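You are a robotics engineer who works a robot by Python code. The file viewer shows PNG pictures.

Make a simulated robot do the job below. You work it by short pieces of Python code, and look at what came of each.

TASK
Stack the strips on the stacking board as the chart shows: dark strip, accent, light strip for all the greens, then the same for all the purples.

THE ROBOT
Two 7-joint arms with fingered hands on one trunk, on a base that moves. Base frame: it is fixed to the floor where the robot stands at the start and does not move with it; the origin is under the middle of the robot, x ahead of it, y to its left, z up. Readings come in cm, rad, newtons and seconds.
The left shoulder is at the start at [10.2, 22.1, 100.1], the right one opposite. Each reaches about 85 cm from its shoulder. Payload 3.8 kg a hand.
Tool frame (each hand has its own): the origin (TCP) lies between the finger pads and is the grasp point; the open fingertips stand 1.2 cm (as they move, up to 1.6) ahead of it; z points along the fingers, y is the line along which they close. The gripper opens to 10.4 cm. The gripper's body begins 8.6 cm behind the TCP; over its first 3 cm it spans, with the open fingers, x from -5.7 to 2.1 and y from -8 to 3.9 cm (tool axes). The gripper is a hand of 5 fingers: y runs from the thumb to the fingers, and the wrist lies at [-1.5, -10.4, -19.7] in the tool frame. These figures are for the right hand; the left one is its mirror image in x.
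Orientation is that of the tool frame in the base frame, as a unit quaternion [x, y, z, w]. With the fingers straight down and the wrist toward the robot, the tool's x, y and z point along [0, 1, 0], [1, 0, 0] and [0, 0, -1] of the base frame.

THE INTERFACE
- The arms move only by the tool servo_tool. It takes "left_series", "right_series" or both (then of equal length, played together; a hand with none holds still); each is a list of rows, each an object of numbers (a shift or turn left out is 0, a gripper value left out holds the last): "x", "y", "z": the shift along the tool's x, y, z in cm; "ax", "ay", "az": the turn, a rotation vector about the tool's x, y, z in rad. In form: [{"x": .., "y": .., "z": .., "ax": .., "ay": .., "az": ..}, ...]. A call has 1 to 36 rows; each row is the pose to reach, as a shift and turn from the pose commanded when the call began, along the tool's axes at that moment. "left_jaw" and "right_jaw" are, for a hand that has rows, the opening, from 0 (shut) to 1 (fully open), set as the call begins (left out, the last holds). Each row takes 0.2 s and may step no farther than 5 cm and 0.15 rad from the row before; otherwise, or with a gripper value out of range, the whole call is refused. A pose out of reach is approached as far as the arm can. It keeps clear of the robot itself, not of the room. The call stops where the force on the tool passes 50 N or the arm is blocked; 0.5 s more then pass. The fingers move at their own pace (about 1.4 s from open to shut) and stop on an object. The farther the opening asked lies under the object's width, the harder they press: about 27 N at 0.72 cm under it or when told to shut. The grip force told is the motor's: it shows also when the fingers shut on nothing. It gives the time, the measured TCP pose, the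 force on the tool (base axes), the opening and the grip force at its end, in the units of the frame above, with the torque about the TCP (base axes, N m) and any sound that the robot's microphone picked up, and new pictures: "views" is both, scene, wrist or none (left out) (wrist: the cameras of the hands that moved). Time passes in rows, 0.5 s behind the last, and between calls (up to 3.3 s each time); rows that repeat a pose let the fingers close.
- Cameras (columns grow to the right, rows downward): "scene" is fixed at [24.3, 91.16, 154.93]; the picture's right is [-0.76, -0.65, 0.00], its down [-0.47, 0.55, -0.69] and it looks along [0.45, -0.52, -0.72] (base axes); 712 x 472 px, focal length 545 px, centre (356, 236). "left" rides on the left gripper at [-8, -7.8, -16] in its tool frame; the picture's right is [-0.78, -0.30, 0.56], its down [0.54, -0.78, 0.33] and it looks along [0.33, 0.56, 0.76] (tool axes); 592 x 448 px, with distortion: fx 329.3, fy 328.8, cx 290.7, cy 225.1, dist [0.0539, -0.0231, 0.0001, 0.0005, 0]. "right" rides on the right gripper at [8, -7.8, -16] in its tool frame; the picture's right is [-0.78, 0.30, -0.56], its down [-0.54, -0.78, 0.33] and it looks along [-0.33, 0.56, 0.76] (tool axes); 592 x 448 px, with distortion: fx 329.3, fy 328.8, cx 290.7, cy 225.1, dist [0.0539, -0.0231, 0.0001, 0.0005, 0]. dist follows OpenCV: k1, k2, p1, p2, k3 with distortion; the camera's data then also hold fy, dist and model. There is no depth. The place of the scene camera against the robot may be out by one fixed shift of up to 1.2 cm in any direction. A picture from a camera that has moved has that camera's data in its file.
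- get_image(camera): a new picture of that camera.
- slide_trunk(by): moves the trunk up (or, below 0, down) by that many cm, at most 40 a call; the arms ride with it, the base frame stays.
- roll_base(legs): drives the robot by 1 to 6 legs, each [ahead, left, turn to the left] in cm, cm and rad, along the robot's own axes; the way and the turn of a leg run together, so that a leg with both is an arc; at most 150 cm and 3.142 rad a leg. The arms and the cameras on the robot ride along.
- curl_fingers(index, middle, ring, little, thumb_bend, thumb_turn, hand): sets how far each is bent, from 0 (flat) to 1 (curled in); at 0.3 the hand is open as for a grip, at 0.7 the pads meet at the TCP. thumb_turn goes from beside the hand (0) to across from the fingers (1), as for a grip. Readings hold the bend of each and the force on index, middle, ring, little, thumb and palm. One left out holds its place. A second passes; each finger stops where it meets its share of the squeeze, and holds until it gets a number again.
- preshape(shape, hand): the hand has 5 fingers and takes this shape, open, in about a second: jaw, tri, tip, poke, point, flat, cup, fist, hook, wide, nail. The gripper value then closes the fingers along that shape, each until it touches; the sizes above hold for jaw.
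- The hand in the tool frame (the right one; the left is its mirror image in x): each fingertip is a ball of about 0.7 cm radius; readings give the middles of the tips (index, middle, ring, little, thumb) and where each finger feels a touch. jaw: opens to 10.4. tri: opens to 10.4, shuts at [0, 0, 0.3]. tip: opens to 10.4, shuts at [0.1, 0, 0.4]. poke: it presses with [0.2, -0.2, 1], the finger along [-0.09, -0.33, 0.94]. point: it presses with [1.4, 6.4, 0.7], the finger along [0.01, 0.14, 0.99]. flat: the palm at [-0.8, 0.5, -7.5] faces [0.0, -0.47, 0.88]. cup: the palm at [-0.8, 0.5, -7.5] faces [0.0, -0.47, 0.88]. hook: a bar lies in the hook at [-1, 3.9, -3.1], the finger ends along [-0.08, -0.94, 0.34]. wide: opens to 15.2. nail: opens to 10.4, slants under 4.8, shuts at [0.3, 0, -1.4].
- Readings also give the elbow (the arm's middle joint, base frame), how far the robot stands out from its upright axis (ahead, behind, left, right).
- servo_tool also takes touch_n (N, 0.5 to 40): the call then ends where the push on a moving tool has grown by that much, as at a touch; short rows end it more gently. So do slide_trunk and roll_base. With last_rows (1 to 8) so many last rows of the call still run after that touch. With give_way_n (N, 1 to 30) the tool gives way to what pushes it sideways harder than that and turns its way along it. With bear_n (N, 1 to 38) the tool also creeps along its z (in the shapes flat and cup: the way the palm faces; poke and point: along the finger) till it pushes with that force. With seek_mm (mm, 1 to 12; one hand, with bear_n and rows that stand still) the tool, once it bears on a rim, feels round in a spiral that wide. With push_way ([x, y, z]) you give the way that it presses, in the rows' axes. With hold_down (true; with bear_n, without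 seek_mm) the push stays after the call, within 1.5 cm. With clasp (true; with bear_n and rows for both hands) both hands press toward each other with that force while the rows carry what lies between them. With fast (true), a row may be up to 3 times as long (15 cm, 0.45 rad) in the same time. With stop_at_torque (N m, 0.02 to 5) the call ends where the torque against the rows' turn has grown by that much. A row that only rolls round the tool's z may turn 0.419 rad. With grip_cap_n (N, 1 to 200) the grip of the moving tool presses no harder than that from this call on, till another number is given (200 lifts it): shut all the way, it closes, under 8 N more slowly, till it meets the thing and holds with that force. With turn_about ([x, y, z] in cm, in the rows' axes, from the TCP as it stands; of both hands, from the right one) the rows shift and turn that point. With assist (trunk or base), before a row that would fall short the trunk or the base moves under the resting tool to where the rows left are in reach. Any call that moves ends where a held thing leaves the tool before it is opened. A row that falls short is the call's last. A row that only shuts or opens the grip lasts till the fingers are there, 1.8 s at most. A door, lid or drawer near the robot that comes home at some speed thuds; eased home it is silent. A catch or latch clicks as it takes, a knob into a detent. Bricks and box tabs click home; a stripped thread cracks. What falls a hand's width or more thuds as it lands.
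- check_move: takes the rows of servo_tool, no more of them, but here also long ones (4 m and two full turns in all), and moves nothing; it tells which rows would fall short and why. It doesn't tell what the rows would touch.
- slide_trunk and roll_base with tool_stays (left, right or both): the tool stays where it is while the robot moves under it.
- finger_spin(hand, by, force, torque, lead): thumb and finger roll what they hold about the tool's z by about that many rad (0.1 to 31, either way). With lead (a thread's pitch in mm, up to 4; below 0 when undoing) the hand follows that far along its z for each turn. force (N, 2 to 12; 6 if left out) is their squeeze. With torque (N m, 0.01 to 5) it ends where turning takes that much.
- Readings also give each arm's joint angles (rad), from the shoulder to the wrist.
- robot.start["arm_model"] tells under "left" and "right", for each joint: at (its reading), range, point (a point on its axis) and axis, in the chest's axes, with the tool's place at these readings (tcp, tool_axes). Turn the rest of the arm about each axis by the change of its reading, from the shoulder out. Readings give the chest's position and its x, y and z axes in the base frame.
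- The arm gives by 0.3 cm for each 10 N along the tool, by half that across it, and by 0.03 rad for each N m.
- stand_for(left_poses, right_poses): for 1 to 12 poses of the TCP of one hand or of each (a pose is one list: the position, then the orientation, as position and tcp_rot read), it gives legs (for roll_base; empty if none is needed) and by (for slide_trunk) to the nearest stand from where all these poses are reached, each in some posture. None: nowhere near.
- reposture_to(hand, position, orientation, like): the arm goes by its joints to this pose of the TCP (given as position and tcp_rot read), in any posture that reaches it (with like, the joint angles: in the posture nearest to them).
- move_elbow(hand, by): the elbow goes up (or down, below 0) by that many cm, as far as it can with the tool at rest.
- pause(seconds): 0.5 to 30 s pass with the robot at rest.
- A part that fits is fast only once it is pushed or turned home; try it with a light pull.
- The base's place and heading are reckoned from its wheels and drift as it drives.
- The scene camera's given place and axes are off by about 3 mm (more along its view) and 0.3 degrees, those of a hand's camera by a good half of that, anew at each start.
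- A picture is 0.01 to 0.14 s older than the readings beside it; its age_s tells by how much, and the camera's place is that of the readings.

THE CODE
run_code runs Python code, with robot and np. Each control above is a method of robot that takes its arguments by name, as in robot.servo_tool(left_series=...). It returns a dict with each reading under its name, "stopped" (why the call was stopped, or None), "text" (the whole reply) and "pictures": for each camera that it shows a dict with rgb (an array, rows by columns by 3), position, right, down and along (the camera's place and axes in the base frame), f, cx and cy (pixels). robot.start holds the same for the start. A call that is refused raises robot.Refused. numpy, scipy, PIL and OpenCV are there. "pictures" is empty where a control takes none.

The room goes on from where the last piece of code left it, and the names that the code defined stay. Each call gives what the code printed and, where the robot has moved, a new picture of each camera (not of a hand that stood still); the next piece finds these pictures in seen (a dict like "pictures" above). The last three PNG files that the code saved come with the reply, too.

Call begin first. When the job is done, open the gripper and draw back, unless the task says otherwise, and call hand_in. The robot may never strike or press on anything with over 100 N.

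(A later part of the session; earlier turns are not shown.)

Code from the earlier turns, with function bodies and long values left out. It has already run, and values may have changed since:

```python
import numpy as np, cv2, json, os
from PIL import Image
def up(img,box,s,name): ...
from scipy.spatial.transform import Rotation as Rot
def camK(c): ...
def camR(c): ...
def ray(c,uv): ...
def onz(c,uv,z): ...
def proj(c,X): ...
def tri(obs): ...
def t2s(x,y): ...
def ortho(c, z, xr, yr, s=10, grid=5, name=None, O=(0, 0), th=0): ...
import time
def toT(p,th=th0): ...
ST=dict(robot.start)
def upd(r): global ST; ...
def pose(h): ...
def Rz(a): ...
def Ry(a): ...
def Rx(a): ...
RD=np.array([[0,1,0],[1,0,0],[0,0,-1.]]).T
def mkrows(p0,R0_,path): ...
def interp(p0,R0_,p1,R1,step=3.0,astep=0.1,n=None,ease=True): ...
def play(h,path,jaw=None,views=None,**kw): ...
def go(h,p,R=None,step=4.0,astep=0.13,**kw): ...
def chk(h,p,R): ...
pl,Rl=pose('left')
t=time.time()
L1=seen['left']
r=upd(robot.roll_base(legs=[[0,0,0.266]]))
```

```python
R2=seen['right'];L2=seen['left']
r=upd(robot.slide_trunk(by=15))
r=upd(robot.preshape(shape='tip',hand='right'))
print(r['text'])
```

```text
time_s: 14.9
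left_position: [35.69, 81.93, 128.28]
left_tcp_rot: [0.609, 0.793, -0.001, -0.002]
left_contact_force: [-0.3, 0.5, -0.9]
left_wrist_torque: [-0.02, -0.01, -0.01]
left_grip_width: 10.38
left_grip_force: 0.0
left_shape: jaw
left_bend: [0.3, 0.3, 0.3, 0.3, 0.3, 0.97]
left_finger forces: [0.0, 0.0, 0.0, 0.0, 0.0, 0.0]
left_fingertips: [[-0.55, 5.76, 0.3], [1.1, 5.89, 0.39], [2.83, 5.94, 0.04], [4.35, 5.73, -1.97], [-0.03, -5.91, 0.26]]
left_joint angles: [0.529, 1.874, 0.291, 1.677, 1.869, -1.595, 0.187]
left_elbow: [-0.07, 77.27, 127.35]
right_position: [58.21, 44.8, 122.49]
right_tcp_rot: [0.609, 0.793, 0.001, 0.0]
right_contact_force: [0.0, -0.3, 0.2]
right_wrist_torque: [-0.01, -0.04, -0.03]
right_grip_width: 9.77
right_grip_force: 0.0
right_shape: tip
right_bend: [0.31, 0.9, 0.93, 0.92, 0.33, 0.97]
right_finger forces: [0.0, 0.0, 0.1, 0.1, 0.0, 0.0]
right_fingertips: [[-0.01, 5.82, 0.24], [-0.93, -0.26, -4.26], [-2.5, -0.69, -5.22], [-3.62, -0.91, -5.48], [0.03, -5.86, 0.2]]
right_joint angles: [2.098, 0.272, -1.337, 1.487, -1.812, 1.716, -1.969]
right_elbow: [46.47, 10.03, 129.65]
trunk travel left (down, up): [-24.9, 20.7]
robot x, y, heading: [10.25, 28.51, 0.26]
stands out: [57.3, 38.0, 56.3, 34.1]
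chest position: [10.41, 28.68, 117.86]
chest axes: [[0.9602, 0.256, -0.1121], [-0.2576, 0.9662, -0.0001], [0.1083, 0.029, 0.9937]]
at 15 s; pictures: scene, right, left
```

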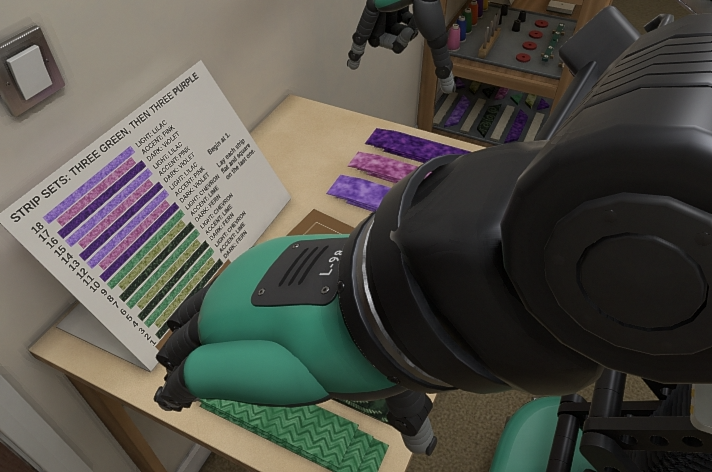

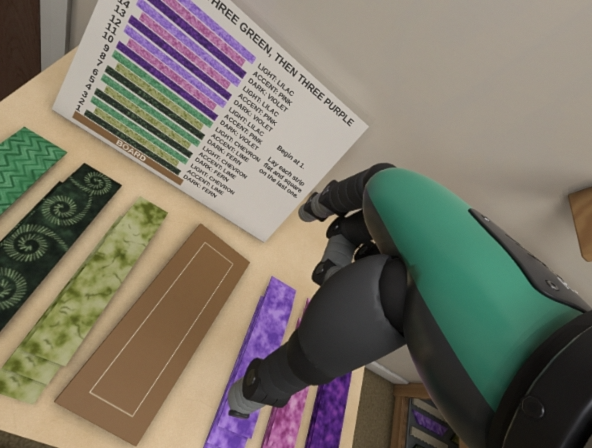

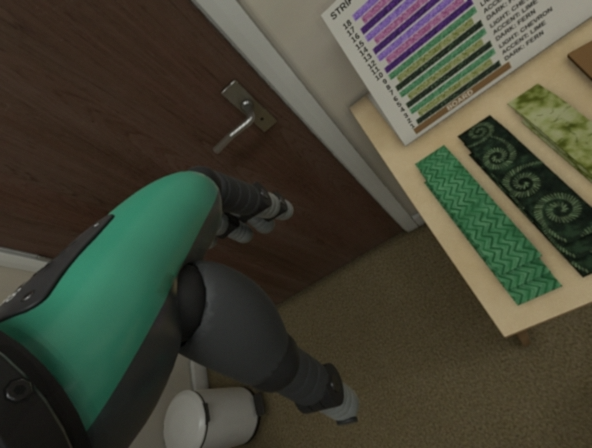

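```python
TH=np.radians(15.2)
def W(u,v,z): return Rz(TH)@np.array([u,v,z],float)
def T(p): return np.array(p,float)@Rz(TH)
def HR(yaw=0,pitch=0,roll=0):  # yaw about up; pitch>0: fingers swing forward
    return Rz(TH+yaw)@Ry(-pitch)@Rx(roll)@RD
AM=robot.start['arm_model']
def fk(h,q):
    m=AM[h];R=np.eye(3);t=np.zeros(3);pts=[]
    for i in range(7):
        a=np.array(m['axis'][i]);a/=np.linalg.norm(a);p=np.array(m['point'][i])
        pts.append(R@p+t)
        Ri=Rot.from_rotvec(a*(q[i]-m['at'][i])).as_matrix()
        t=R@(p-Ri@p)+t;R=R@Ri
    return R@np.array(m['tcp'])+t,R@np.array(m['tool_axes']).T,np.array(pts)
def chest(): return np.array(ST['chest position']),np.array(ST['chest axes']).T
for h in ('left','right'):
    c,C=chest();p,R,pts=fk(h,ST[h+'_joint angles']);print(T(C@p+c),T(ST[h+'_position']));print(T(pts@C.T+c))
r=go('left',W(50,66,100),HR())
print(r['text'])
```

```text
[ 56.03  69.69 128.38] [ 55.92  69.71 128.28]
[[ 21.57  40.12 117.43]
 [ 21.61  47.03 117.43]
 [ 20.58  55.39 119.82]
 [ 20.47  74.64 127.3 ]
 [ 28.48  75.43 134.65]
 [ 45.71  71.2  148.16]
 [ 48.99  71.19 143.75]]
[ 67.96  27.9  122.54] [ 67.92  27.97 122.49]
[[ 21.43   9.71 117.44]
 [ 21.4    2.81 117.43]
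 [ 29.11   0.42 120.84]
 [ 47.55  -2.39 129.72]
 [ 52.44   6.12 134.45]
 [ 57.42  26.43 142.22]
 [ 60.76  26.41 137.84]]
time_s: 19.6
left_position: [31.03, 76.8, 100.19]
left_tcp_rot: [0.609, 0.793, 0.001, -0.001]
left_contact_force: [0.1, -1.0, 0.5]
left_wrist_torque: [-0.01, 0.01, -0.02]
left_grip_width: 10.38
left_grip_force: 0.0
left_shape: jaw
left_bend: [0.3, 0.3, 0.3, 0.3, 0.3, 0.97]
left_finger forces: [0.1, 0.1, 0.1, 0.0, 0.1, 0.1]
left_fingertips: [[-0.55, 5.76, 0.3], [1.1, 5.89, 0.39], [2.83, 5.94, 0.04], [4.35, 5.73, -1.97], [-0.03, -5.91, 0.26]]
left_joint angles: [-0.298, 0.716, 0.953, 2.429, 1.126, -1.693, 0.096]
left_elbow: [-3.18, 69.67, 98.03]
right_position: [58.2, 44.8, 122.54]
right_tcp_rot: [0.609, 0.793, 0.001, 0.0]
right_contact_force: [0.0, 0.1, 0.4]
right_wrist_torque: [-0.04, 0.01, 0.02]
right_grip_width: 9.77
right_grip_force: 0.1
right_shape: tip
right_bend: [0.31, 0.93, 0.95, 0.96, 0.3, 0.97]
right_finger forces: [0.0, 0.0, 0.0, 0.0, 0.0, 0.0]
right_fingertips: [[-0.01, 5.82, 0.24], [-0.95, -0.37, -4.75], [-2.4, -0.68, -5.52], [-3.67, -0.97, -6.14], [-0.01, -6.05, 0.26]]
right_joint angles: [2.101, 0.271, -1.335, 1.485, -1.81, 1.717, -1.97]
right_elbow: [46.61, 10.28, 129.73]
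left joints allow a turn about the tool's z of: [2.094, -0.175]
trunk travel left (down, up): [-24.9, 20.7]
robot x, y, heading: [10.25, 28.51, 0.26]
stands out: [57.3, 38.0, 49.7, 34.1]
chest position: [10.36, 28.69, 117.81]
chest axes: [[0.96, 0.256, -0.1131], [-0.2576, 0.9662, -0.0001], [0.1093, 0.0292, 0.9936]]
at 20 s; pictures: scene, left
```

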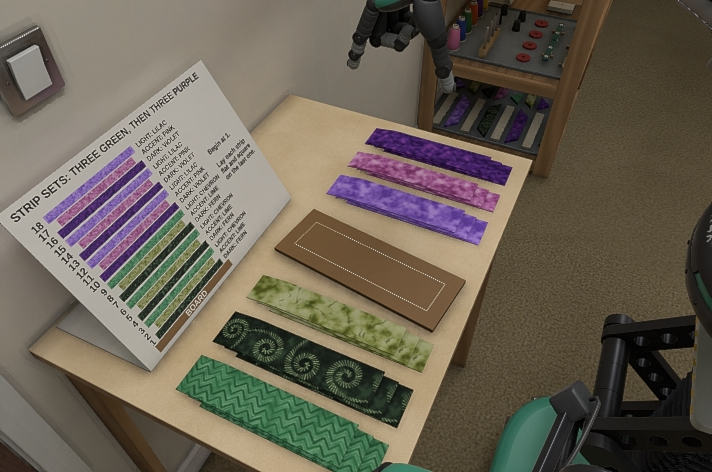

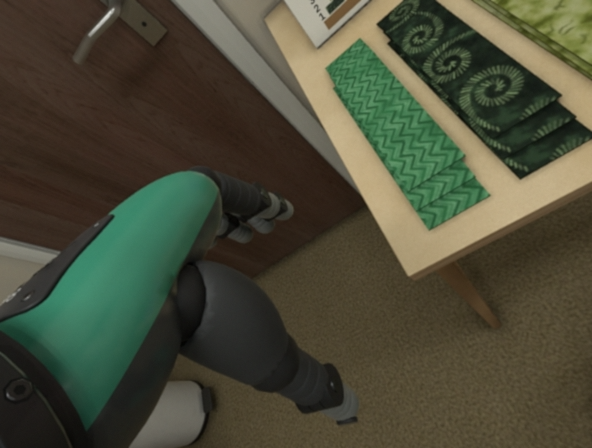

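```python
from scipy.optimize import least_squares
def ik(h,p,R,c,C,q0,marg=0.08):
    rg=np.array(AM[h]['range']);lo=rg[:,0]+marg;hi=rg[:,1]-marg
    pc=C.T@(p-c);Rc=C.T@R
    def f(q):
        a,b,_=fk(h,q);return np.r_[a-pc,30*Rot.from_matrix(b@Rc.T).as_rotvec(),0.02*(q-q0)]
    s=least_squares(f,np.clip(q0,lo+1e-3,hi-1e-3),bounds=(lo,hi))
    return s.x,np.linalg.norm(s.fun[:6])
def chest_at(bu,bv,dz):
    k=dz/15
    z=101.3+16.55*k;pit=0.331+(0.113-0.331)*k;fw=6.3-6.1*k
    return W(bu+fw,bv,z),Rz(TH)@Ry(pit)
q0=np.array(ST['right_joint angles'])
for bu,bv,dz in [(25,42,15),(25,42,9),(26,44,12)]:
    c,C=chest_at(bu,bv,dz);print(bu,bv,dz)
    for tp,yaw in [((87,56,82.5),0),((87,56,82.5),np.pi/2),((87,56,82.5),-np.pi/2),((87,-10,82.5),0),((87,-10,82.5),np.pi/2),((86,23,83),0),((86,23,83),np.pi/2),((70,56,112),0),((64,26,118),0),((64,26,118),np.pi/2),((70,-10,112),0)]:
        q,e=ik('right',W(*tp),HR(yaw),c,C,q0);print('  ',tp,round(yaw,2),q,round(e,2))
```

```text
25 42 15
   (87, 56, 82.5) 0 [ 1.45 -0.27 -1.76  0.65 -2.23  1.   -1.94] 0.0
   (87, 56, 82.5) 1.57 [ 1.72 -0.1  -2.49  0.8  -2.78 -0.61 -1.77] 8.7
   (87, 56, 82.5) -1.57 [ 1.42 -0.32 -1.57  0.6  -2.19  1.71 -0.67] 11.14
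   (87, -10, 82.5) 0 [ 1.67  1.09 -2.06  1.14 -1.57  0.44 -2.92] 3.74
   (87, -10, 82.5) 1.57 [ 1.36  0.69 -2.49  0.11 -2.78 -1.48 -2.34] 13.3
   (86, 23, 83) 0 [ 1.48  0.78 -1.71  1.54 -2.3   0.89 -2.07] 0.0
   (86, 23, 83) 1.57 [ 1.39  0.25 -2.49  0.11 -2.78 -1.41 -2.  ] 9.67
   (70, 56, 112) 0 [ 1.99  0.03 -1.45  1.56 -1.91  1.67 -1.64] 0.0
   (64, 26, 118) 0 [ 2.04  1.05 -1.21  2.26 -1.62  1.74 -1.97] 0.0
   (64, 26, 118) 1.57 [ 1.34  0.62 -0.36  2.15 -1.27  1.93 -2.92] 13.14
   (70, -10, 112) 0 [ 1.12  1.72 -0.66  1.79 -1.57  1.25 -2.92] 3.54
25 42 9
   (87, 56, 82.5) 0 [ 1.67 -0.13 -1.7   0.99 -2.22  1.19 -1.84] 0.0
   (87, 56, 82.5) 1.57 [ 2.13 -0.01 -2.41  1.46 -1.57  0.05 -2.92] 13.37
   (87, 56, 82.5) -1.57 [ 1.63 -0.32 -1.57  0.67 -2.08  1.85 -0.65] 9.2
   (87, -10, 82.5) 0 [ 2.04  1.21 -2.2   1.31 -1.57  0.57 -2.92] 3.14
   (87, -10, 82.5) 1.57 [ 1.54  0.74 -2.49  0.11 -2.78 -1.62 -2.28] 13.34
   (86, 23, 83) 0 [ 1.65  0.89 -1.63  1.73 -2.23  1.04 -2.1 ] 0.0
   (86, 23, 83) 1.57 [ 2.15  0.74 -2.49  1.83 -2.16  0.1  -2.92] 18.06
   (70, 56, 112) 0 [ 2.18 -0.   -1.33  1.51 -1.83  1.79 -1.69] 0.0
   (64, 26, 118) 0 [ 2.19  0.95 -1.05  2.13 -1.51  1.92 -1.99] 0.0
   (64, 26, 118) 1.57 [ 1.59  0.63 -0.36  2.04 -1.14  1.93 -2.92] 10.96
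   (70, -10, 112) 0 [ 1.28  1.66 -0.49  1.75 -1.57  1.5  -2.92] 3.98
26 44 12
   (87, 56, 82.5) 0 [ 1.57 -0.07 -1.73  1.02 -2.26  1.14 -1.82] 0.0
   (87, 56, 82.5) 1.57 [ 1.89 -0.04 -2.49  0.98 -2.78 -0.6  -1.74] 7.61
   (87, 56, 82.5) -1.57 [ 1.52 -0.32 -1.57  0.62 -2.14  1.81 -0.67] 8.37
   (87, -10, 82.5) 0 [ 1.9   1.19 -2.2   1.25 -1.57  0.48 -2.92] 4.06
   (87, -10, 82.5) 1.57 [ 1.44  0.75 -2.49  0.11 -2.78 -1.56 -2.34] 13.42
   (86, 23, 83) 0 [ 1.57  0.91 -1.68  1.69 -2.26  0.95 -2.1 ] 0.0
   (86, 23, 83) 1.57 [ 2.    0.77 -2.49  1.74 -2.27  0.01 -2.92] 17.87
   (70, 56, 112) 0 [ 2.08  0.08 -1.38  1.64 -1.85  1.75 -1.64] 0.0
   (64, 26, 118) 0 [ 2.12  1.09 -1.11  2.23 -1.52  1.82 -2.02] 0.0
   (64, 26, 118) 1.57 [ 1.44  0.67 -0.31  2.12 -1.15  1.93 -2.92] 12.22
   (70, -10, 112) 0 [ 1.34  1.73 -0.73  1.78 -1.57  1.37 -2.92] 4.97
at 20 s; pictures: none, as the robot has not moved
```

```python
seeds={'right':[np.array(ST['right_joint angles']),np.array([1.0,1.0,-0.9,1.2,-1.3,1.2,-0.2]),np.array([1.0,0.5,0,1.2,0,1.0,0.]),np.array([1.2,1.2,-1.2,1.2,-2.3,1.0,-1.5])]}
def ikm(h,p,R,c,C):
    best=None
    for s in seeds[h]:
        q,e=ik(h,p,R,c,C,s)
        rg=np.array(AM[h]['range']);m=np.min(np.minimum(q-rg[:,0],rg[:,1]-q))
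        sc=e-0.1*m
        if best is None or sc<best[0]: best=(sc,q,e)
    return best[1:]
for bu,bv,dz in [(25,42,12)]:
    c,C=chest_at(bu,bv,dz);print(bu,bv,dz)
    for tp in [(87,56,82.5),(87,-10,82.5),(86,23,83),(70,56,112),(64,26,118),(70,-10,112)]:
      for yaw in (-np.pi/2,0,np.pi/4,np.pi/2):
        q,e=ikm('right',W(*tp),HR(yaw),c,C);print('  ',tp,round(yaw,2),q,round(e,2))
```

```text
25 42 12
   (87, 56, 82.5) -1.57 [ 1.52 -0.32 -1.57  0.64 -2.13  1.78 -0.66] 10.1
   (87, 56, 82.5) 0 [ 1.44 -0.18 -1.5   0.85 -2.45  1.18 -1.96] 0.0
   (87, 56, 82.5) 0.79 [ 1.04 -0.3  -0.51  0.88  0.35 -1.14 -0.21] 0.0
   (87, 56, 82.5) 1.57 [ 1.5  -0.31 -1.38  0.19 -1.25  1.11  1.89] 1.93
   (87, -10, 82.5) -1.57 [ 1.56  0.74 -1.66  0.78 -2.17  1.4  -1.4 ] 0.0
   (87, -10, 82.5) 0 [ 0.83  0.81 -0.21  1.02  0.94 -1.09 -0.3 ] 0.0
   (87, -10, 82.5) 0.79 [ 1.41  0.71 -0.85  0.19 -1.46  1.3   1.65] 1.66
   (87, -10, 82.5) 1.57 [ 1.49  0.69 -1.2   0.19 -1.27  1.61  1.04] 7.6
   (86, 23, 83) -1.57 [ 1.58  0.3  -1.68  1.03 -2.09  1.81 -0.84] 0.0
   (86, 23, 83) 0 [ 0.76  0.51 -0.54  1.64  0.42 -1.35  0.52] 0.0
   (86, 23, 83) 0.79 [ 0.91  0.64 -0.63  1.42 -2.01  1.18  2.74] 0.0
   (86, 23, 83) 1.57 [ 1.36  0.56 -1.18  0.87 -1.29  1.37  1.75] 0.0
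   (70, 56, 112) -1.57 [ 2.52 -0.32 -2.01  1.04 -0.88  1.93 -0.5 ] 5.48
   (70, 56, 112) 0 [ 2.09  0.01 -1.39  1.54 -1.87  1.73 -1.66] 0.0
   (70, 56, 112) 0.79 [ 1.93  0.2  -1.27  1.63 -1.75  1.39 -2.45] 0.0
   (70, 56, 112) 1.57 [ 1.54 -0.05 -0.75  1.38  1.36 -1.7  -0.29] 0.0
   (64, 26, 118) -1.57 [ 2.89  0.41 -2.21  1.81 -0.95  1.93 -0.66] 2.01
   (64, 26, 118) 0 [ 2.11  1.01 -1.13  2.2  -1.56  1.83 -1.98] 0.0
   (64, 26, 118) 0.79 [ 1.69  1.04 -0.72  2.09 -1.35  1.67 -2.81] 0.0
   (64, 26, 118) 1.57 [ 1.86  1.01 -1.01  1.83 -0.92  1.65  2.63] 0.0
   (70, -10, 112) -1.57 [ 2.87  1.21 -2.44  1.66 -1.88  1.93 -1.44] 0.0
   (70, -10, 112) 0 [ 0.31  2.49 -0.49  1.65 -0.38  0.76  2.66] 0.0
   (70, -10, 112) 0.79 [ 0.13  2.12 -0.13  1.25 -0.41  1.34  1.96] 0.0
   (70, -10, 112) 1.57 [-0.49  2.36 -0.05  0.71 -0.    1.93  1.09] 0.08
at 20 s; pictures: none, as the robot has not moved
```

```python
r=go('right',W(58,5,118),HR(-0.5))
c,C=chest()
tgt=W(60,0,116)
q,e=ik('right',tgt,HR(0),c,C,np.array([0.8,1.2,-0.5,1.8,1.0,-1.6,0.0]));print(q,e)
try:
    r=upd(robot.reposture_to(hand='right',position=list(map(float,tgt)),orientation=list(map(float,Rot.from_matrix(HR(0)).as_quat())),like=list(map(float,q))))
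    print(r['text'])
except robot.Refused as ex: print(ex)
```

```text
[ 1.24  1.03 -0.43  2.19  1.24 -1.93  0.79] 2.942565712002232e-05
time_s: 30.2
left_position: [31.04, 76.78, 100.21]
left_tcp_rot: [0.609, 0.793, 0.0, 0.0]
left_contact_force: [0.1, -0.3, 0.0]
left_wrist_torque: [0.02, -0.02, -0.01]
left_grip_width: 10.38
left_grip_force: 0.0
left_shape: jaw
left_bend: [0.3, 0.3, 0.3, 0.3, 0.3, 0.97]
left_finger forces: [0.0, 0.0, 0.0, 0.0, 0.0, 0.0]
left_fingertips: [[-0.55, 5.76, 0.3], [1.1, 5.89, 0.39], [2.83, 5.94, 0.04], [4.35, 5.73, -1.97], [-0.03, -5.91, 0.26]]
left_joint angles: [-0.297, 0.719, 0.956, 2.429, 1.131, -1.695, 0.099]
left_elbow: [-3.2, 69.82, 97.98]
right_position: [57.93, 15.65, 115.96]
right_tcp_rot: [0.607, 0.794, 0.001, -0.001]
right_contact_force: [0.7, 0.3, -0.6]
right_wrist_torque: [0.04, -0.01, -0.02]
right_grip_width: 9.77
right_grip_force: 0.1
right_shape: tip
right_bend: [0.31, 0.93, 0.95, 0.96, 0.3, 0.97]
right_finger forces: [0.0, 0.0, 0.0, 0.1, 0.1, 0.1]
right_fingertips: [[-0.01, 5.82, 0.24], [-0.95, -0.37, -4.75], [-2.4, -0.68, -5.52], [-3.67, -0.97, -6.14], [-0.01, -6.05, 0.26]]
right_joint angles: [1.463, 1.19, -0.691, 2.185, 1.363, -1.768, 0.838]
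right_elbow: [39.06, -13.93, 116.84]
trunk travel left (down, up): [-24.9, 20.7]
robot x, y, heading: [10.25, 28.51, 0.26]
stands out: [49.6, 38.0, 49.8, 56.2]
chest position: [10.29, 28.61, 117.69]
chest axes: [[0.9599, 0.2559, -0.1143], [-0.2576, 0.9663, 0.0], [0.1104, 0.0294, 0.9934]]
at 30 s; pictures: scene, right
```

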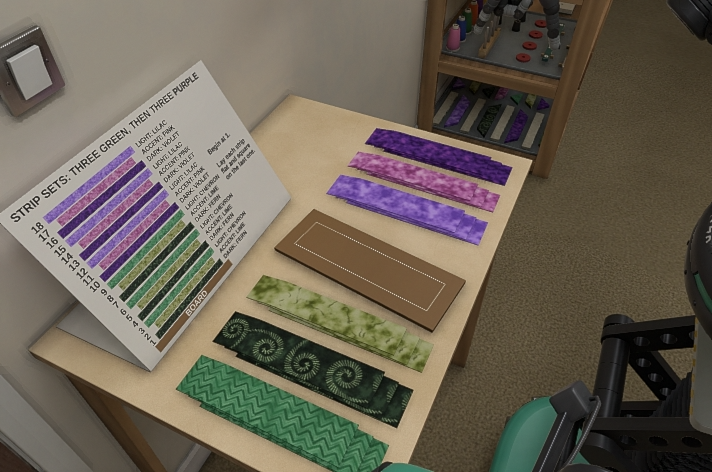

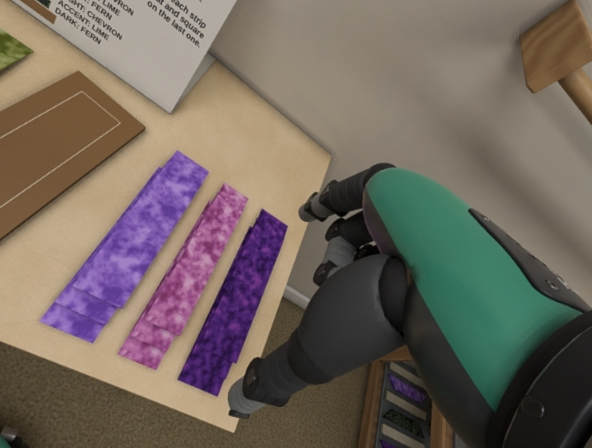

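```python
S3=seen['scene']
lc=robot.get_image(camera='left')['pictures']['left']
print('foot',T(onz(lc,[(497,327)],0)))
for z in (15,25): print('base front',z,T(onz(S3,[(500,462),(505,430),(525,403)],z)))
print('knee',T(onz(S3,[(605,320),(590,400)],55)))
print(T([10.25,28.51,0]))
```

```text
foot [[55.78 59.88  0.  ]]
base front 15 [[37.7  16.71 15.  ]
 [38.73  7.89 15.  ]
 [35.76 -2.01 15.  ]]
base front 25 [[38.39 21.35 25.  ]
 [39.35 13.16 25.  ]
 [36.59  3.97 25.  ]]
knee [[27.75 -5.26 55.  ]
 [27.66 15.76 55.  ]]
[17.37 24.83  0.  ]
at 32 s; pictures: none, as the robot has not moved
```

```python
r=upd(robot.roll_base(legs=[[0,16,0],[8,0,0]],touch_n=10))
print(ST['robot x, y, heading'],T(ST['robot x, y, heading']))
r=upd(robot.slide_trunk(by=-3))
r=go('right',W(76,30,100),HR(0))
print(r['text'])
```

```text
[13.52, 46.22, 0.258] [25.17 41.06  0.26]
time_s: 43.7
left_position: [34.75, 94.22, 97.23]
left_tcp_rot: [0.61, 0.792, 0.003, 0.0]
left_contact_force: [-0.7, 0.1, 0.2]
left_wrist_torque: [0.0, 0.04, -0.01]
left_grip_width: 10.38
left_grip_force: 0.0
left_shape: jaw
left_bend: [0.3, 0.3, 0.3, 0.3, 0.3, 0.97]
left_finger forces: [0.0, 0.1, 0.1, 0.0, 0.0, 0.1]
left_fingertips: [[-0.55, 5.76, 0.3], [1.1, 5.89, 0.39], [2.83, 5.94, 0.04], [4.35, 5.73, -1.97], [-0.03, -5.91, 0.26]]
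left_joint angles: [-0.197, 0.656, 0.965, 2.452, 1.112, -1.775, 0.059]
left_elbow: [2.32, 86.15, 93.04]
right_position: [65.36, 49.06, 100.03]
right_tcp_rot: [0.608, 0.794, -0.001, -0.002]
right_contact_force: [-0.2, 0.2, -0.1]
right_wrist_torque: [-0.03, -0.01, 0.05]
right_grip_width: 9.77
right_grip_force: 0.1
right_shape: tip
right_bend: [0.31, 0.93, 0.95, 0.96, 0.3, 0.97]
right_finger forces: [0.1, 0.1, 0.0, 0.0, 0.0, 0.0]
right_fingertips: [[-0.01, 5.82, 0.24], [-0.95, -0.37, -4.75], [-2.4, -0.68, -5.52], [-3.67, -0.97, -6.14], [-0.01, -6.05, 0.26]]
right_joint angles: [1.316, 0.698, -0.955, 2.054, 0.838, -1.731, 1.038]
right_elbow: [50.82, 15.54, 106.05]
right joints allow a turn about the tool's z of: [2.443, -3.665]
trunk travel left (down, up): [-21.9, 23.8]
robot x, y, heading: [13.51, 46.22, 0.258]
stands out: [57.7, 37.2, 48.4, 46.4]
chest position: [14.79, 46.43, 114.47]
chest axes: [[0.9564, 0.2509, -0.1494], [-0.2538, 0.9673, 0.0], [0.1445, 0.0379, 0.9888]]
at 44 s; pictures: scene, right, left
```

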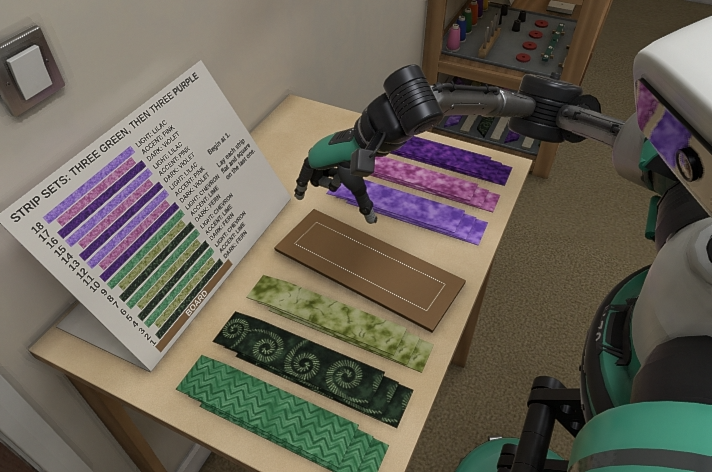

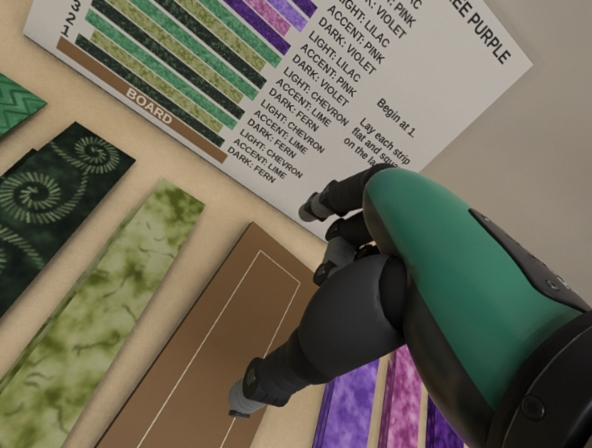

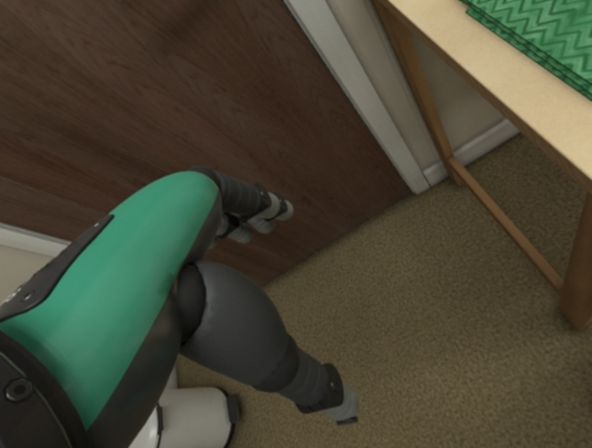

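```python
def snap(cam):
    r=robot.get_image(camera=cam);return r['pictures'][cam]
VW={}
for nm,tp in [('b1',(68,18,100)),('f1',(68,39,100)),('f2',(80,42,93))]:
    go('right',W(*tp),HR(0));upd(robot.pause(seconds=0.5));VW[nm]=snap('right')
    Image.fromarray(VW[nm]['rgb']).resize((1184,896),Image.LANCZOS).save(nm+'.png')
print(ST['right_joint angles'])
```

```text
[1.511, 0.391, -1.382, 1.723, 0.773, -1.518, 1.269]
at 55 s; pictures: scene, right, b1.png, f1.png, f2.png
```

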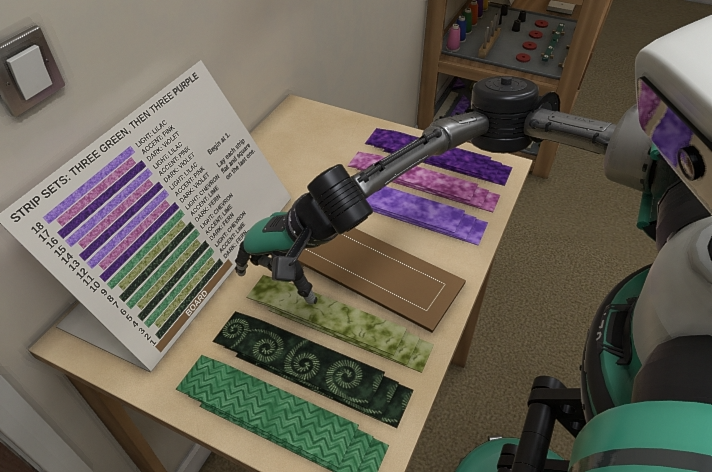

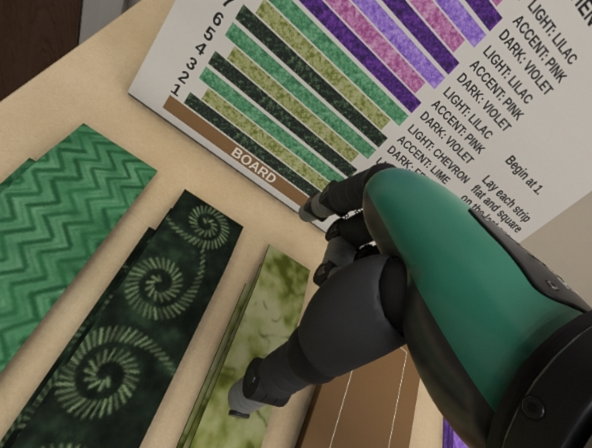

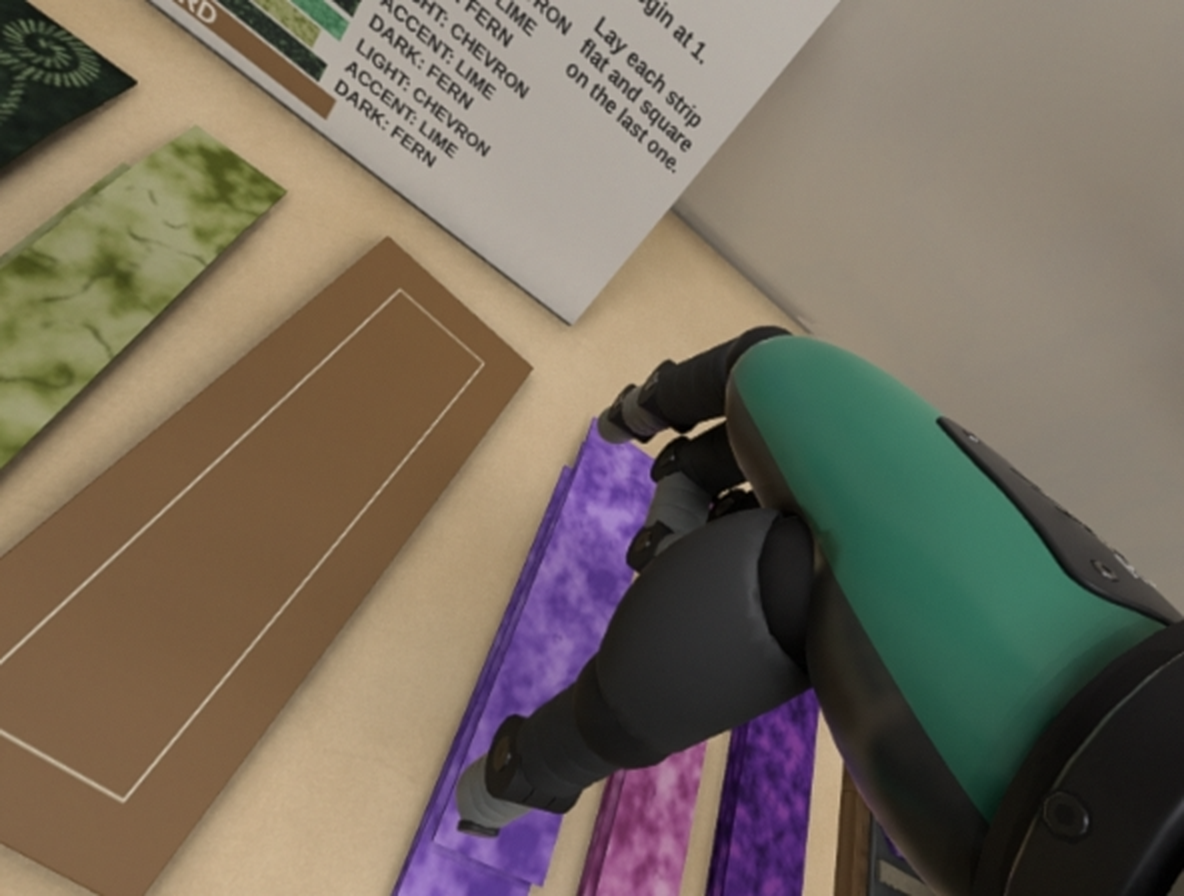

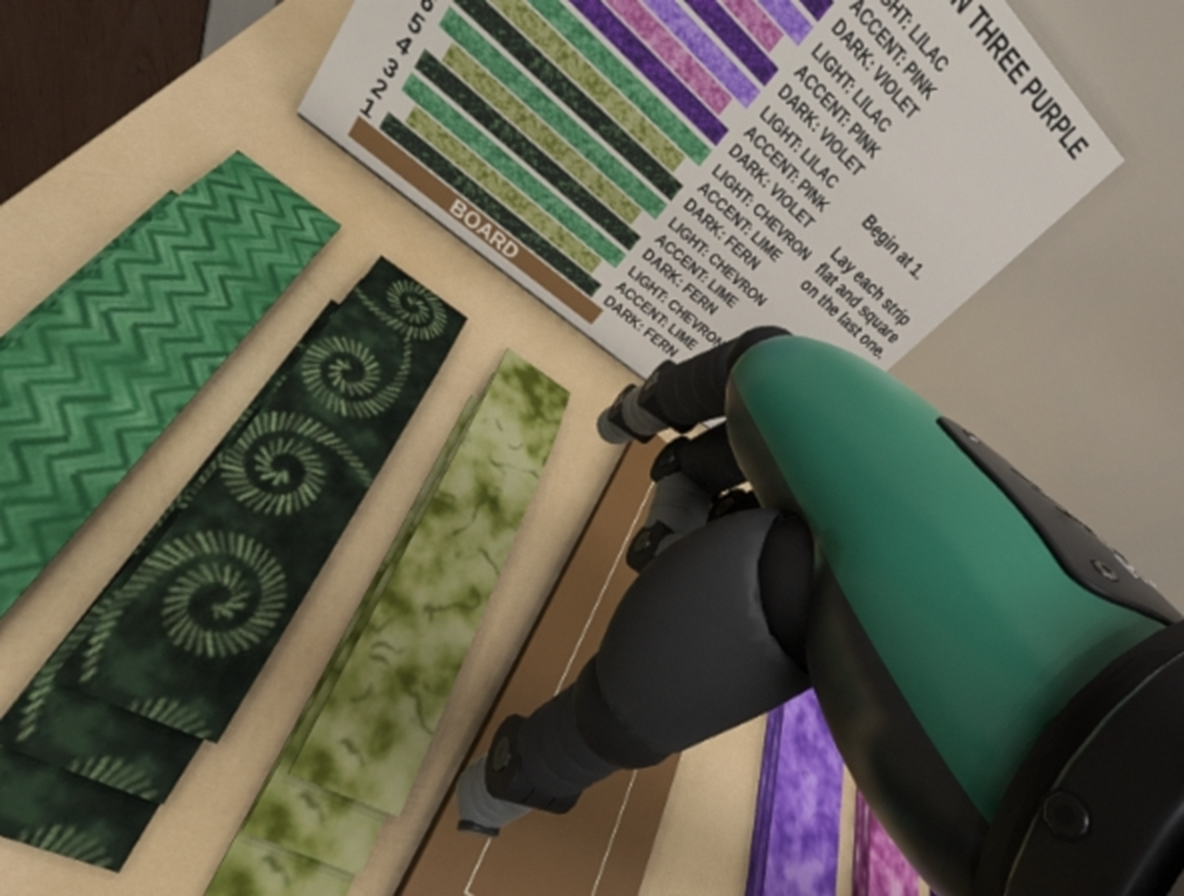

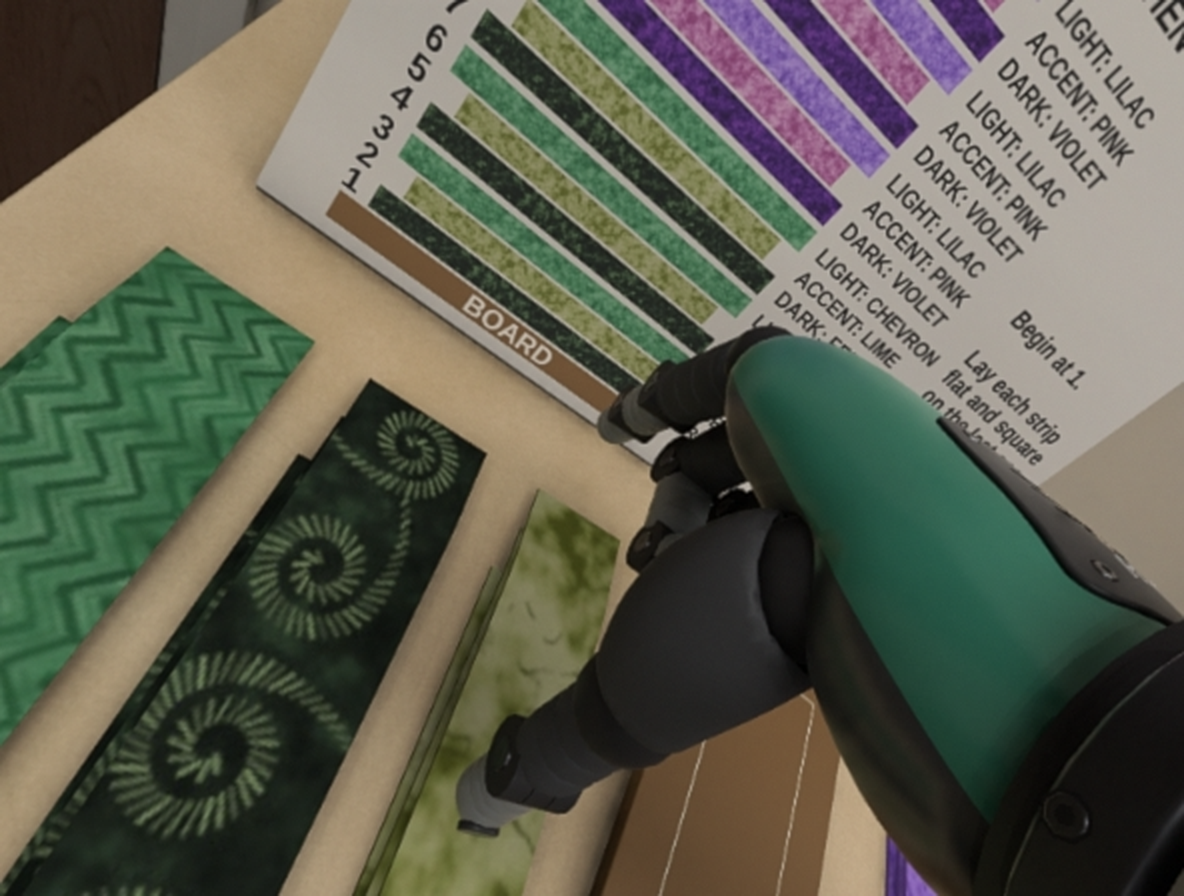

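```python
def h2(x,y): return (x/2-0.25,y/2-0.25)
def t3(*obs):
    X,e=tri([(VW[n],h2(*uv)) for n,uv in obs]);return T(X),np.round(np.array(e).ravel(),1)
print('fern far R',t3(('b1',(137,82)),('f1',(467,318)),('f2',(487,454))))
print('fern far L',t3(('f1',(381,256)),('f2',(371,379))))
print('lime far L',t3(('b1',(196,125)),('f1',(507,347)),('f2',(539,489))))
print('lime far R',t3(('b1',(287,191)),('f1',(570,392)),('f2',(619,541))))
print('chart BL',t3(('f1',(299,114)),('f2',(257,187))))
print('chev far L',t3(('f1',(238,151)),('f2',(167,247))))
print('chev far R',t3(('f1',(341,226)),('f2',(314,343))))
print('fern3 far L',t3(('f1',(333,300)),('f2',(299,455))))
print('outline near L',t3(('f1',(467,892)),('b1',(-45,703))))
print('outline far R',t3(('f2',(812,702)),('b1',(484,364))))
for z in (82.5,83): print(z,T(onz(VW['b1'],[h2(400,290),h2(484,364),h2(123,800)],z)))
ims=[ortho(VW[n],82.3,(52,95),(15,65),12,th=TH) for n in ('b1','f1')]+[ortho(S3,82.3,(52,95),(15,65),12,th=TH)]
Image.fromarray(np.hstack(ims)).save('o.png')
```

```text
fern far R (array([88.32, 42.7 , 82.09]), array([ 0.1, -0.1, -0.5,  0.1,  0.5,  0. ]))
fern far L (array([88.42, 48.98, 81.97]), array([-0.5, -0.1,  0.7,  0.1]))
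lime far L (array([88.28, 39.53, 82.1 ]), array([-0.1, -0.1, -0.5,  0.3,  0.7, -0.3]))
lime far R (array([88.29, 34.22, 82.1 ]), array([-0.1, -0. , -0.7,  0.3,  1. , -0.4]))
chart BL (array([92.96, 57.11, 82.79]), array([-0.8, -0.6,  1.1,  0.8]))
chev far L (array([88.19, 57.92, 82.4 ]), array([-0.7, -0.5,  1. ,  0.7]))
chev far R (array([88.19, 51.68, 82.33]), array([-0.8, -0.3,  1.1,  0.3]))
fern3 far L (array([83.45, 49.62, 82.29]), array([-1. , -0.3,  1.5,  0.3]))
outline near L (array([59.97, 29.97, 83.37]), array([ 0.2, -0.5, -0.4,  0.5]))
outline far R (array([85.79, 19.65, 82.74]), array([-0.,  0.,  0., -0.]))
82.5 [[86.89 26.19 82.5 ]
 [85.97 19.61 82.5 ]
 [59.   23.53 82.5 ]]
83 [[86.49 26.18 83.  ]
 [85.58 19.7  83.  ]
 [59.02 23.56 83.  ]]
at 55 s; pictures: o.png
```

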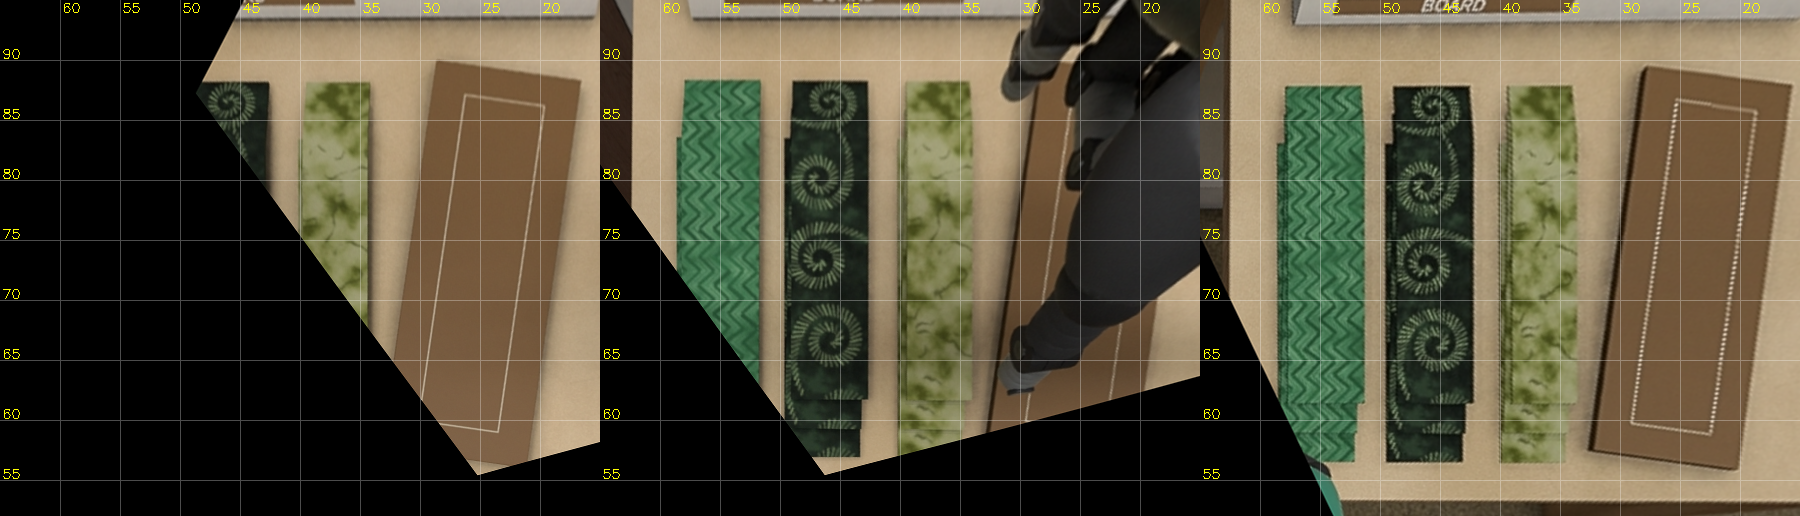

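```python
CAMT={'left':np.array([-8,-7.8,-16.]),'right':np.array([8,-7.8,-16.])}
def camtool(h,c):
    p,R=pose(h);return R.T@camR(c)
CR={'right':camtool('right',VW['f2'])}
lc=snap('left');CR['left']=camtool('left',lc)
def fakecam(h,p,R):
    M=R@CR[h];d={k:VW['f2'][k] for k in ('f','fy','cx','cy','dist')}
    d.update(position=p+R@CAMT[h],right=M[:,0],down=M[:,1],along=M[:,2]);return d
for yaw,pit in [(-55,35),(-40,35),(-30,40),(-45,25)]:
    R=HR(np.radians(yaw),np.radians(pit));p=W(60,72,101)-R@CAMT['left']
    fc=fakecam('left',p,R)
    print(yaw,pit,T(p),proj(fc,[W(87,46,83),W(86,23,83),W(59,27,83),W(60,46,83),W(65,26,110)]).round(0).tolist())
    print(chk('left',p,R)[:200])
```

```text
-55 35 [75.48 63.84 92.37] [[359.0, 228.0], [422.0, 128.0], [694.0, 23.0], [714.0, 147.0], [479.0, -237.0]]
every row is in reach
left fingertips at the last pose, as now bent (base frame): [[59.4, 77.7, 95.4], [60.6, 79.0, 95.4], [61.6, 80.4, 95.8], [61.5, 82.4, 97.2], [52.4, 84.3, 88.8]]
-40 35 [77.07 68.12 92.37] [[431.0, 181.0], [529.0, 65.0], [711.0, 37.0], [835.0, 126.0], [366.0, 95.0]]
every row is in reach
left fingertips at the last pose, as now bent (base frame): [[60.7, 83.3, 95.4], [61.5, 84.8, 95.4], [62.1, 86.4, 95.8], [61.5, 88.3, 97.1], [52.1, 87.9, 88.8]]
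-30 40 [78.08 70.8  93.76] [[513.0, 175.0], [655.0, 43.0], [-8484.0, 3311.0], [-2128.0, 494.0], [-5004.0, 7481.0]]
every row is in reach
left fingertips at the last pose, as now bent (base frame): [[61.0, 87.0, 97.2], [61.6, 88.6, 97.2], [61.9, 90.3, 97.6], [60.9, 92.1, 98.8], [52.5, 89.8, 89.8]]
-45 25 [75.44 67.88 89.8 ] [[370.0, 146.0], [451.0, 28.0], [756.0, -82.0], [767.0, 57.0], [309.0, 181.0]]
every row is in reach
left fingertips at the last pose, as now bent (base frame): [[59.3, 82.0, 91.9], [60.3, 83.4, 91.9], [61.0, 85.0, 92.3], [60.8, 86.8, 93.9], [50.3, 87.8, 87.1]]
at 58 s; pictures: scene
```

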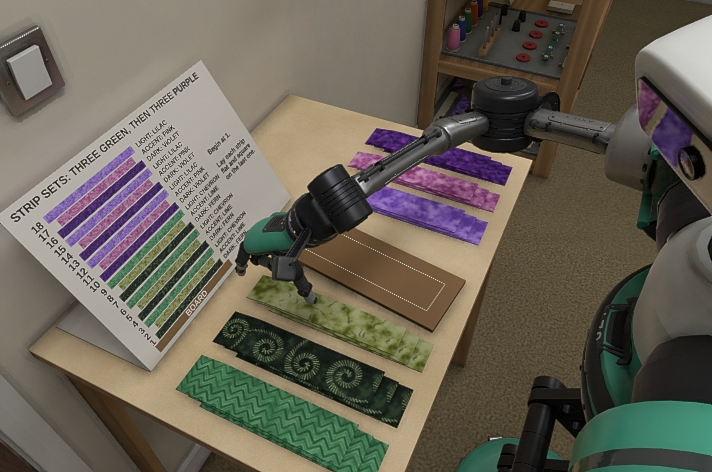

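```python
R=HR(np.radians(-68),np.radians(42));p=W(64,80,100)-R@CAMT['left']
fc=fakecam('left',p,R)
print(T(p),proj(fc,[W(87,46,83),W(86,23,83),W(59,27,83),W(60,46,83),W(65,26,110)]).round(0).tolist())
print(chk('left',p,R)[:200])
upd(robot.preshape(shape='fist',hand='left'))
go('right',W(78,36,98),HR(0),jaw=0.3)
r=go('left',p,R)
print(r['text'])
```

```text
[77.6  67.7  93.33] [[365.0, 251.0], [404.0, 174.0], [611.0, 78.0], [659.0, 141.0], [438.0, -94.0]]
every row is in reach
left fingertips at the last pose, as now bent (base frame): [[59.3, 81.7, 97.0], [60.8, 82.6, 97.0], [62.0, 83.8, 97.3], [62.3, 85.9, 98.5], [54.5, 89.0, 89.2]]
time_s: 66.8
left_position: [56.9, 85.53, 93.34]
left_tcp_rot: [0.885, 0.297, 0.113, 0.34]
left_contact_force: [-0.4, -0.6, -0.3]
left_wrist_torque: [-0.01, 0.0, 0.03]
left_grip_width: 0.0
left_grip_force: 0.1
left_shape: fist
left_bend: [1.0, 1.0, 1.0, 1.0, 0.86, 0.84]
left_finger forces: [0.0, 0.1, 0.1, 0.0, 0.0, 0.1]
left_fingertips: [[-0.64, -0.52, -5.77], [0.97, -0.82, -5.72], [2.47, -1.03, -6.19], [3.7, -0.99, -6.71], [-1.96, 1.81, -1.97]]
left_joint angles: [0.45, 0.559, 0.237, 1.52, 1.81, -1.508, -1.173]
left_elbow: [18.38, 87.0, 91.6]
right_position: [65.78, 55.17, 97.91]
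right_tcp_rot: [0.609, 0.793, 0.001, -0.002]
right_contact_force: [1.0, 0.1, 0.4]
right_wrist_torque: [0.02, -0.03, -0.01]
right_grip_width: 3.1
right_grip_force: 0.1
right_shape: tip
right_bend: [0.57, 0.93, 0.95, 0.96, 0.57, 1.0]
right_finger forces: [0.0, 0.0, 0.0, 0.0, 0.1, 0.1]
right_fingertips: [[-0.06, 2.27, 0.39], [-0.95, -0.37, -4.75], [-2.52, -0.73, -5.63], [-3.52, -0.88, -6.17], [0.0, -2.46, 0.25]]
right_joint angles: [1.56, 0.593, -1.293, 1.913, 0.892, -1.58, 1.216]
right_elbow: [52.51, 19.17, 110.67]
left joints allow a turn about the tool's z of: [1.92, -3.84]
trunk travel left (down, up): [-21.9, 23.8]
robot x, y, heading: [13.51, 46.22, 0.258]
stands out: [57.6, 37.2, 52.6, 42.8]
chest position: [14.78, 46.5, 114.49]
chest axes: [[0.9564, 0.2509, -0.1492], [-0.2538, 0.9673, 0.0], [0.1443, 0.0379, 0.9888]]
at 67 s; pictures: scene, right, left
```

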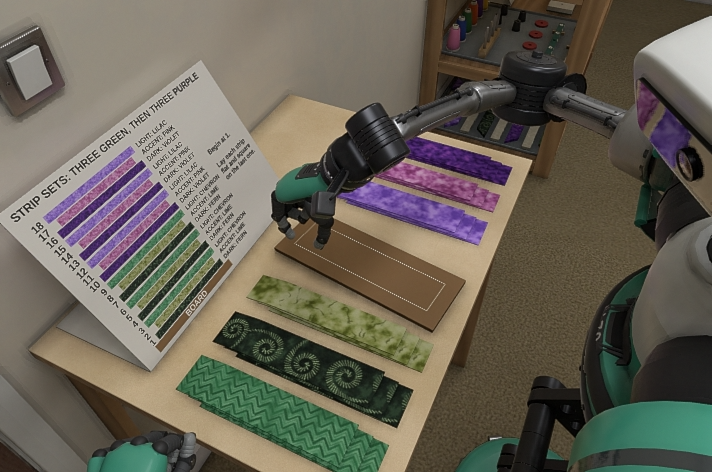

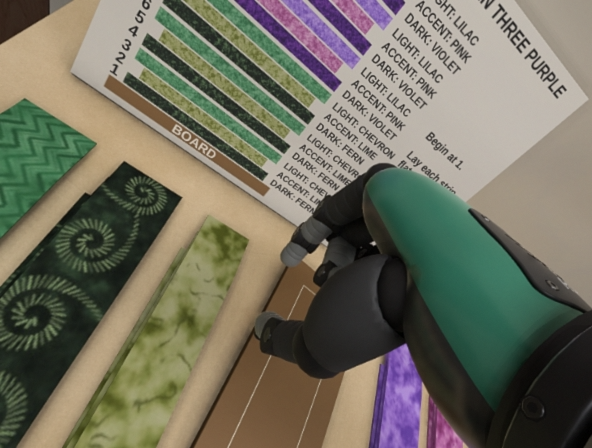

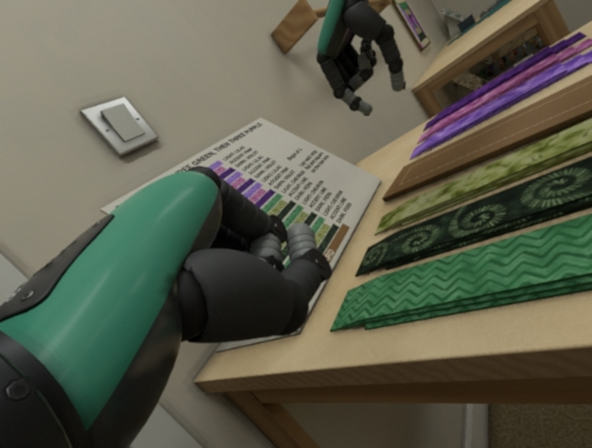

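```python
def brief(h='right'):
    print(h,'pos',T(ST[h+'_position']),'F',ST[h+'_contact_force'],'w',ST[h+'_grip_width'],'gf',ST[h+'_grip_force'],'ff',ST[h+'_finger forces'],'tips',ST[h+'_fingertips'][0],ST[h+'_fingertips'][4],'t',ST['time_s'])
def down(h,dz,step=0.2,touch=2.0,**kw):
    p0,R0_=pose(h);n=int(np.ceil(dz/step))
    return play(h,[(p0-[0,0,dz*i/n],R0_) for i in range(1,n+1)],touch_n=touch,**kw)
go('right',W(80,24,86),HR(0))
r=down('right',3.5,0.15,2.0);brief();print(r['text'][:200])
upd(robot.pause(seconds=0.5));brief()
go('right',W(80,24,87),HR(0))
go('right',W(66,16,86),HR(0))
r=down('right',4,0.15,2.0);brief()
upd(robot.pause(seconds=0.5));brief()
go('right',W(66,16,88),HR(0))
```

```text
STOPPED: stopped in row 13 (right hand): the force on the tool changed by as much as was asked; the commanded pose now lies on the row's line, as far along as the tool got
right pos [80.06 24.04 84.43] F [-0.8, -0.1, 1.9] w 3.14 gf 0.0 ff [1.2, 0.0, 0.1, 0.0, 0.0, 0.0] tips [0.0, 2.15, 0.42] [0.0, -2.46, 0.25] t 71.9
time_s: 71.9
left_position: [56.87, 85.54, 93.33]
left_tcp_rot: [0.884, 0.299, 0.114, 0.339]
left_contact_force: [-0.7, -0.7, 0.7]
left_wrist_torque: [-0.04, -0.02, 0.03]
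left_grip_width: 0.0
left_gri
right pos [80.11 24.19 84.31] F [-0.9, 0.4, -0.3] w 3.4 gf 0.0 ff [0.1, 0.0, 0.0, 0.0, 0.4, 0.0] tips [-0.02, 2.16, 0.32] [0.0, -2.46, 0.25] t 72.4
STOPPED: stopped in row 20 (right hand): the force on the tool changed by as much as was asked; the commanded pose now lies on the row's line, as far along as the tool got
right pos [66.05 15.91 83.28] F [0.4, -0.4, 0.9] w 3.08 gf 0.0 ff [1.3, 0.1, 0.0, 0.1, 0.1, 0.0] tips [-0.02, 2.3, 0.36] [0.0, -2.46, 0.25] t 79.7
right pos [66.05 15.91 83.28] F [-0.2, -0.7, 1.2] w 3.08 gf 0.0 ff [1.4, 0.0, 0.0, 0.0, 0.1, 0.0] tips [-0.02, 2.3, 0.36] [0.0, -2.46, 0.25] t 80.2
at 81 s; pictures: scene, right
```

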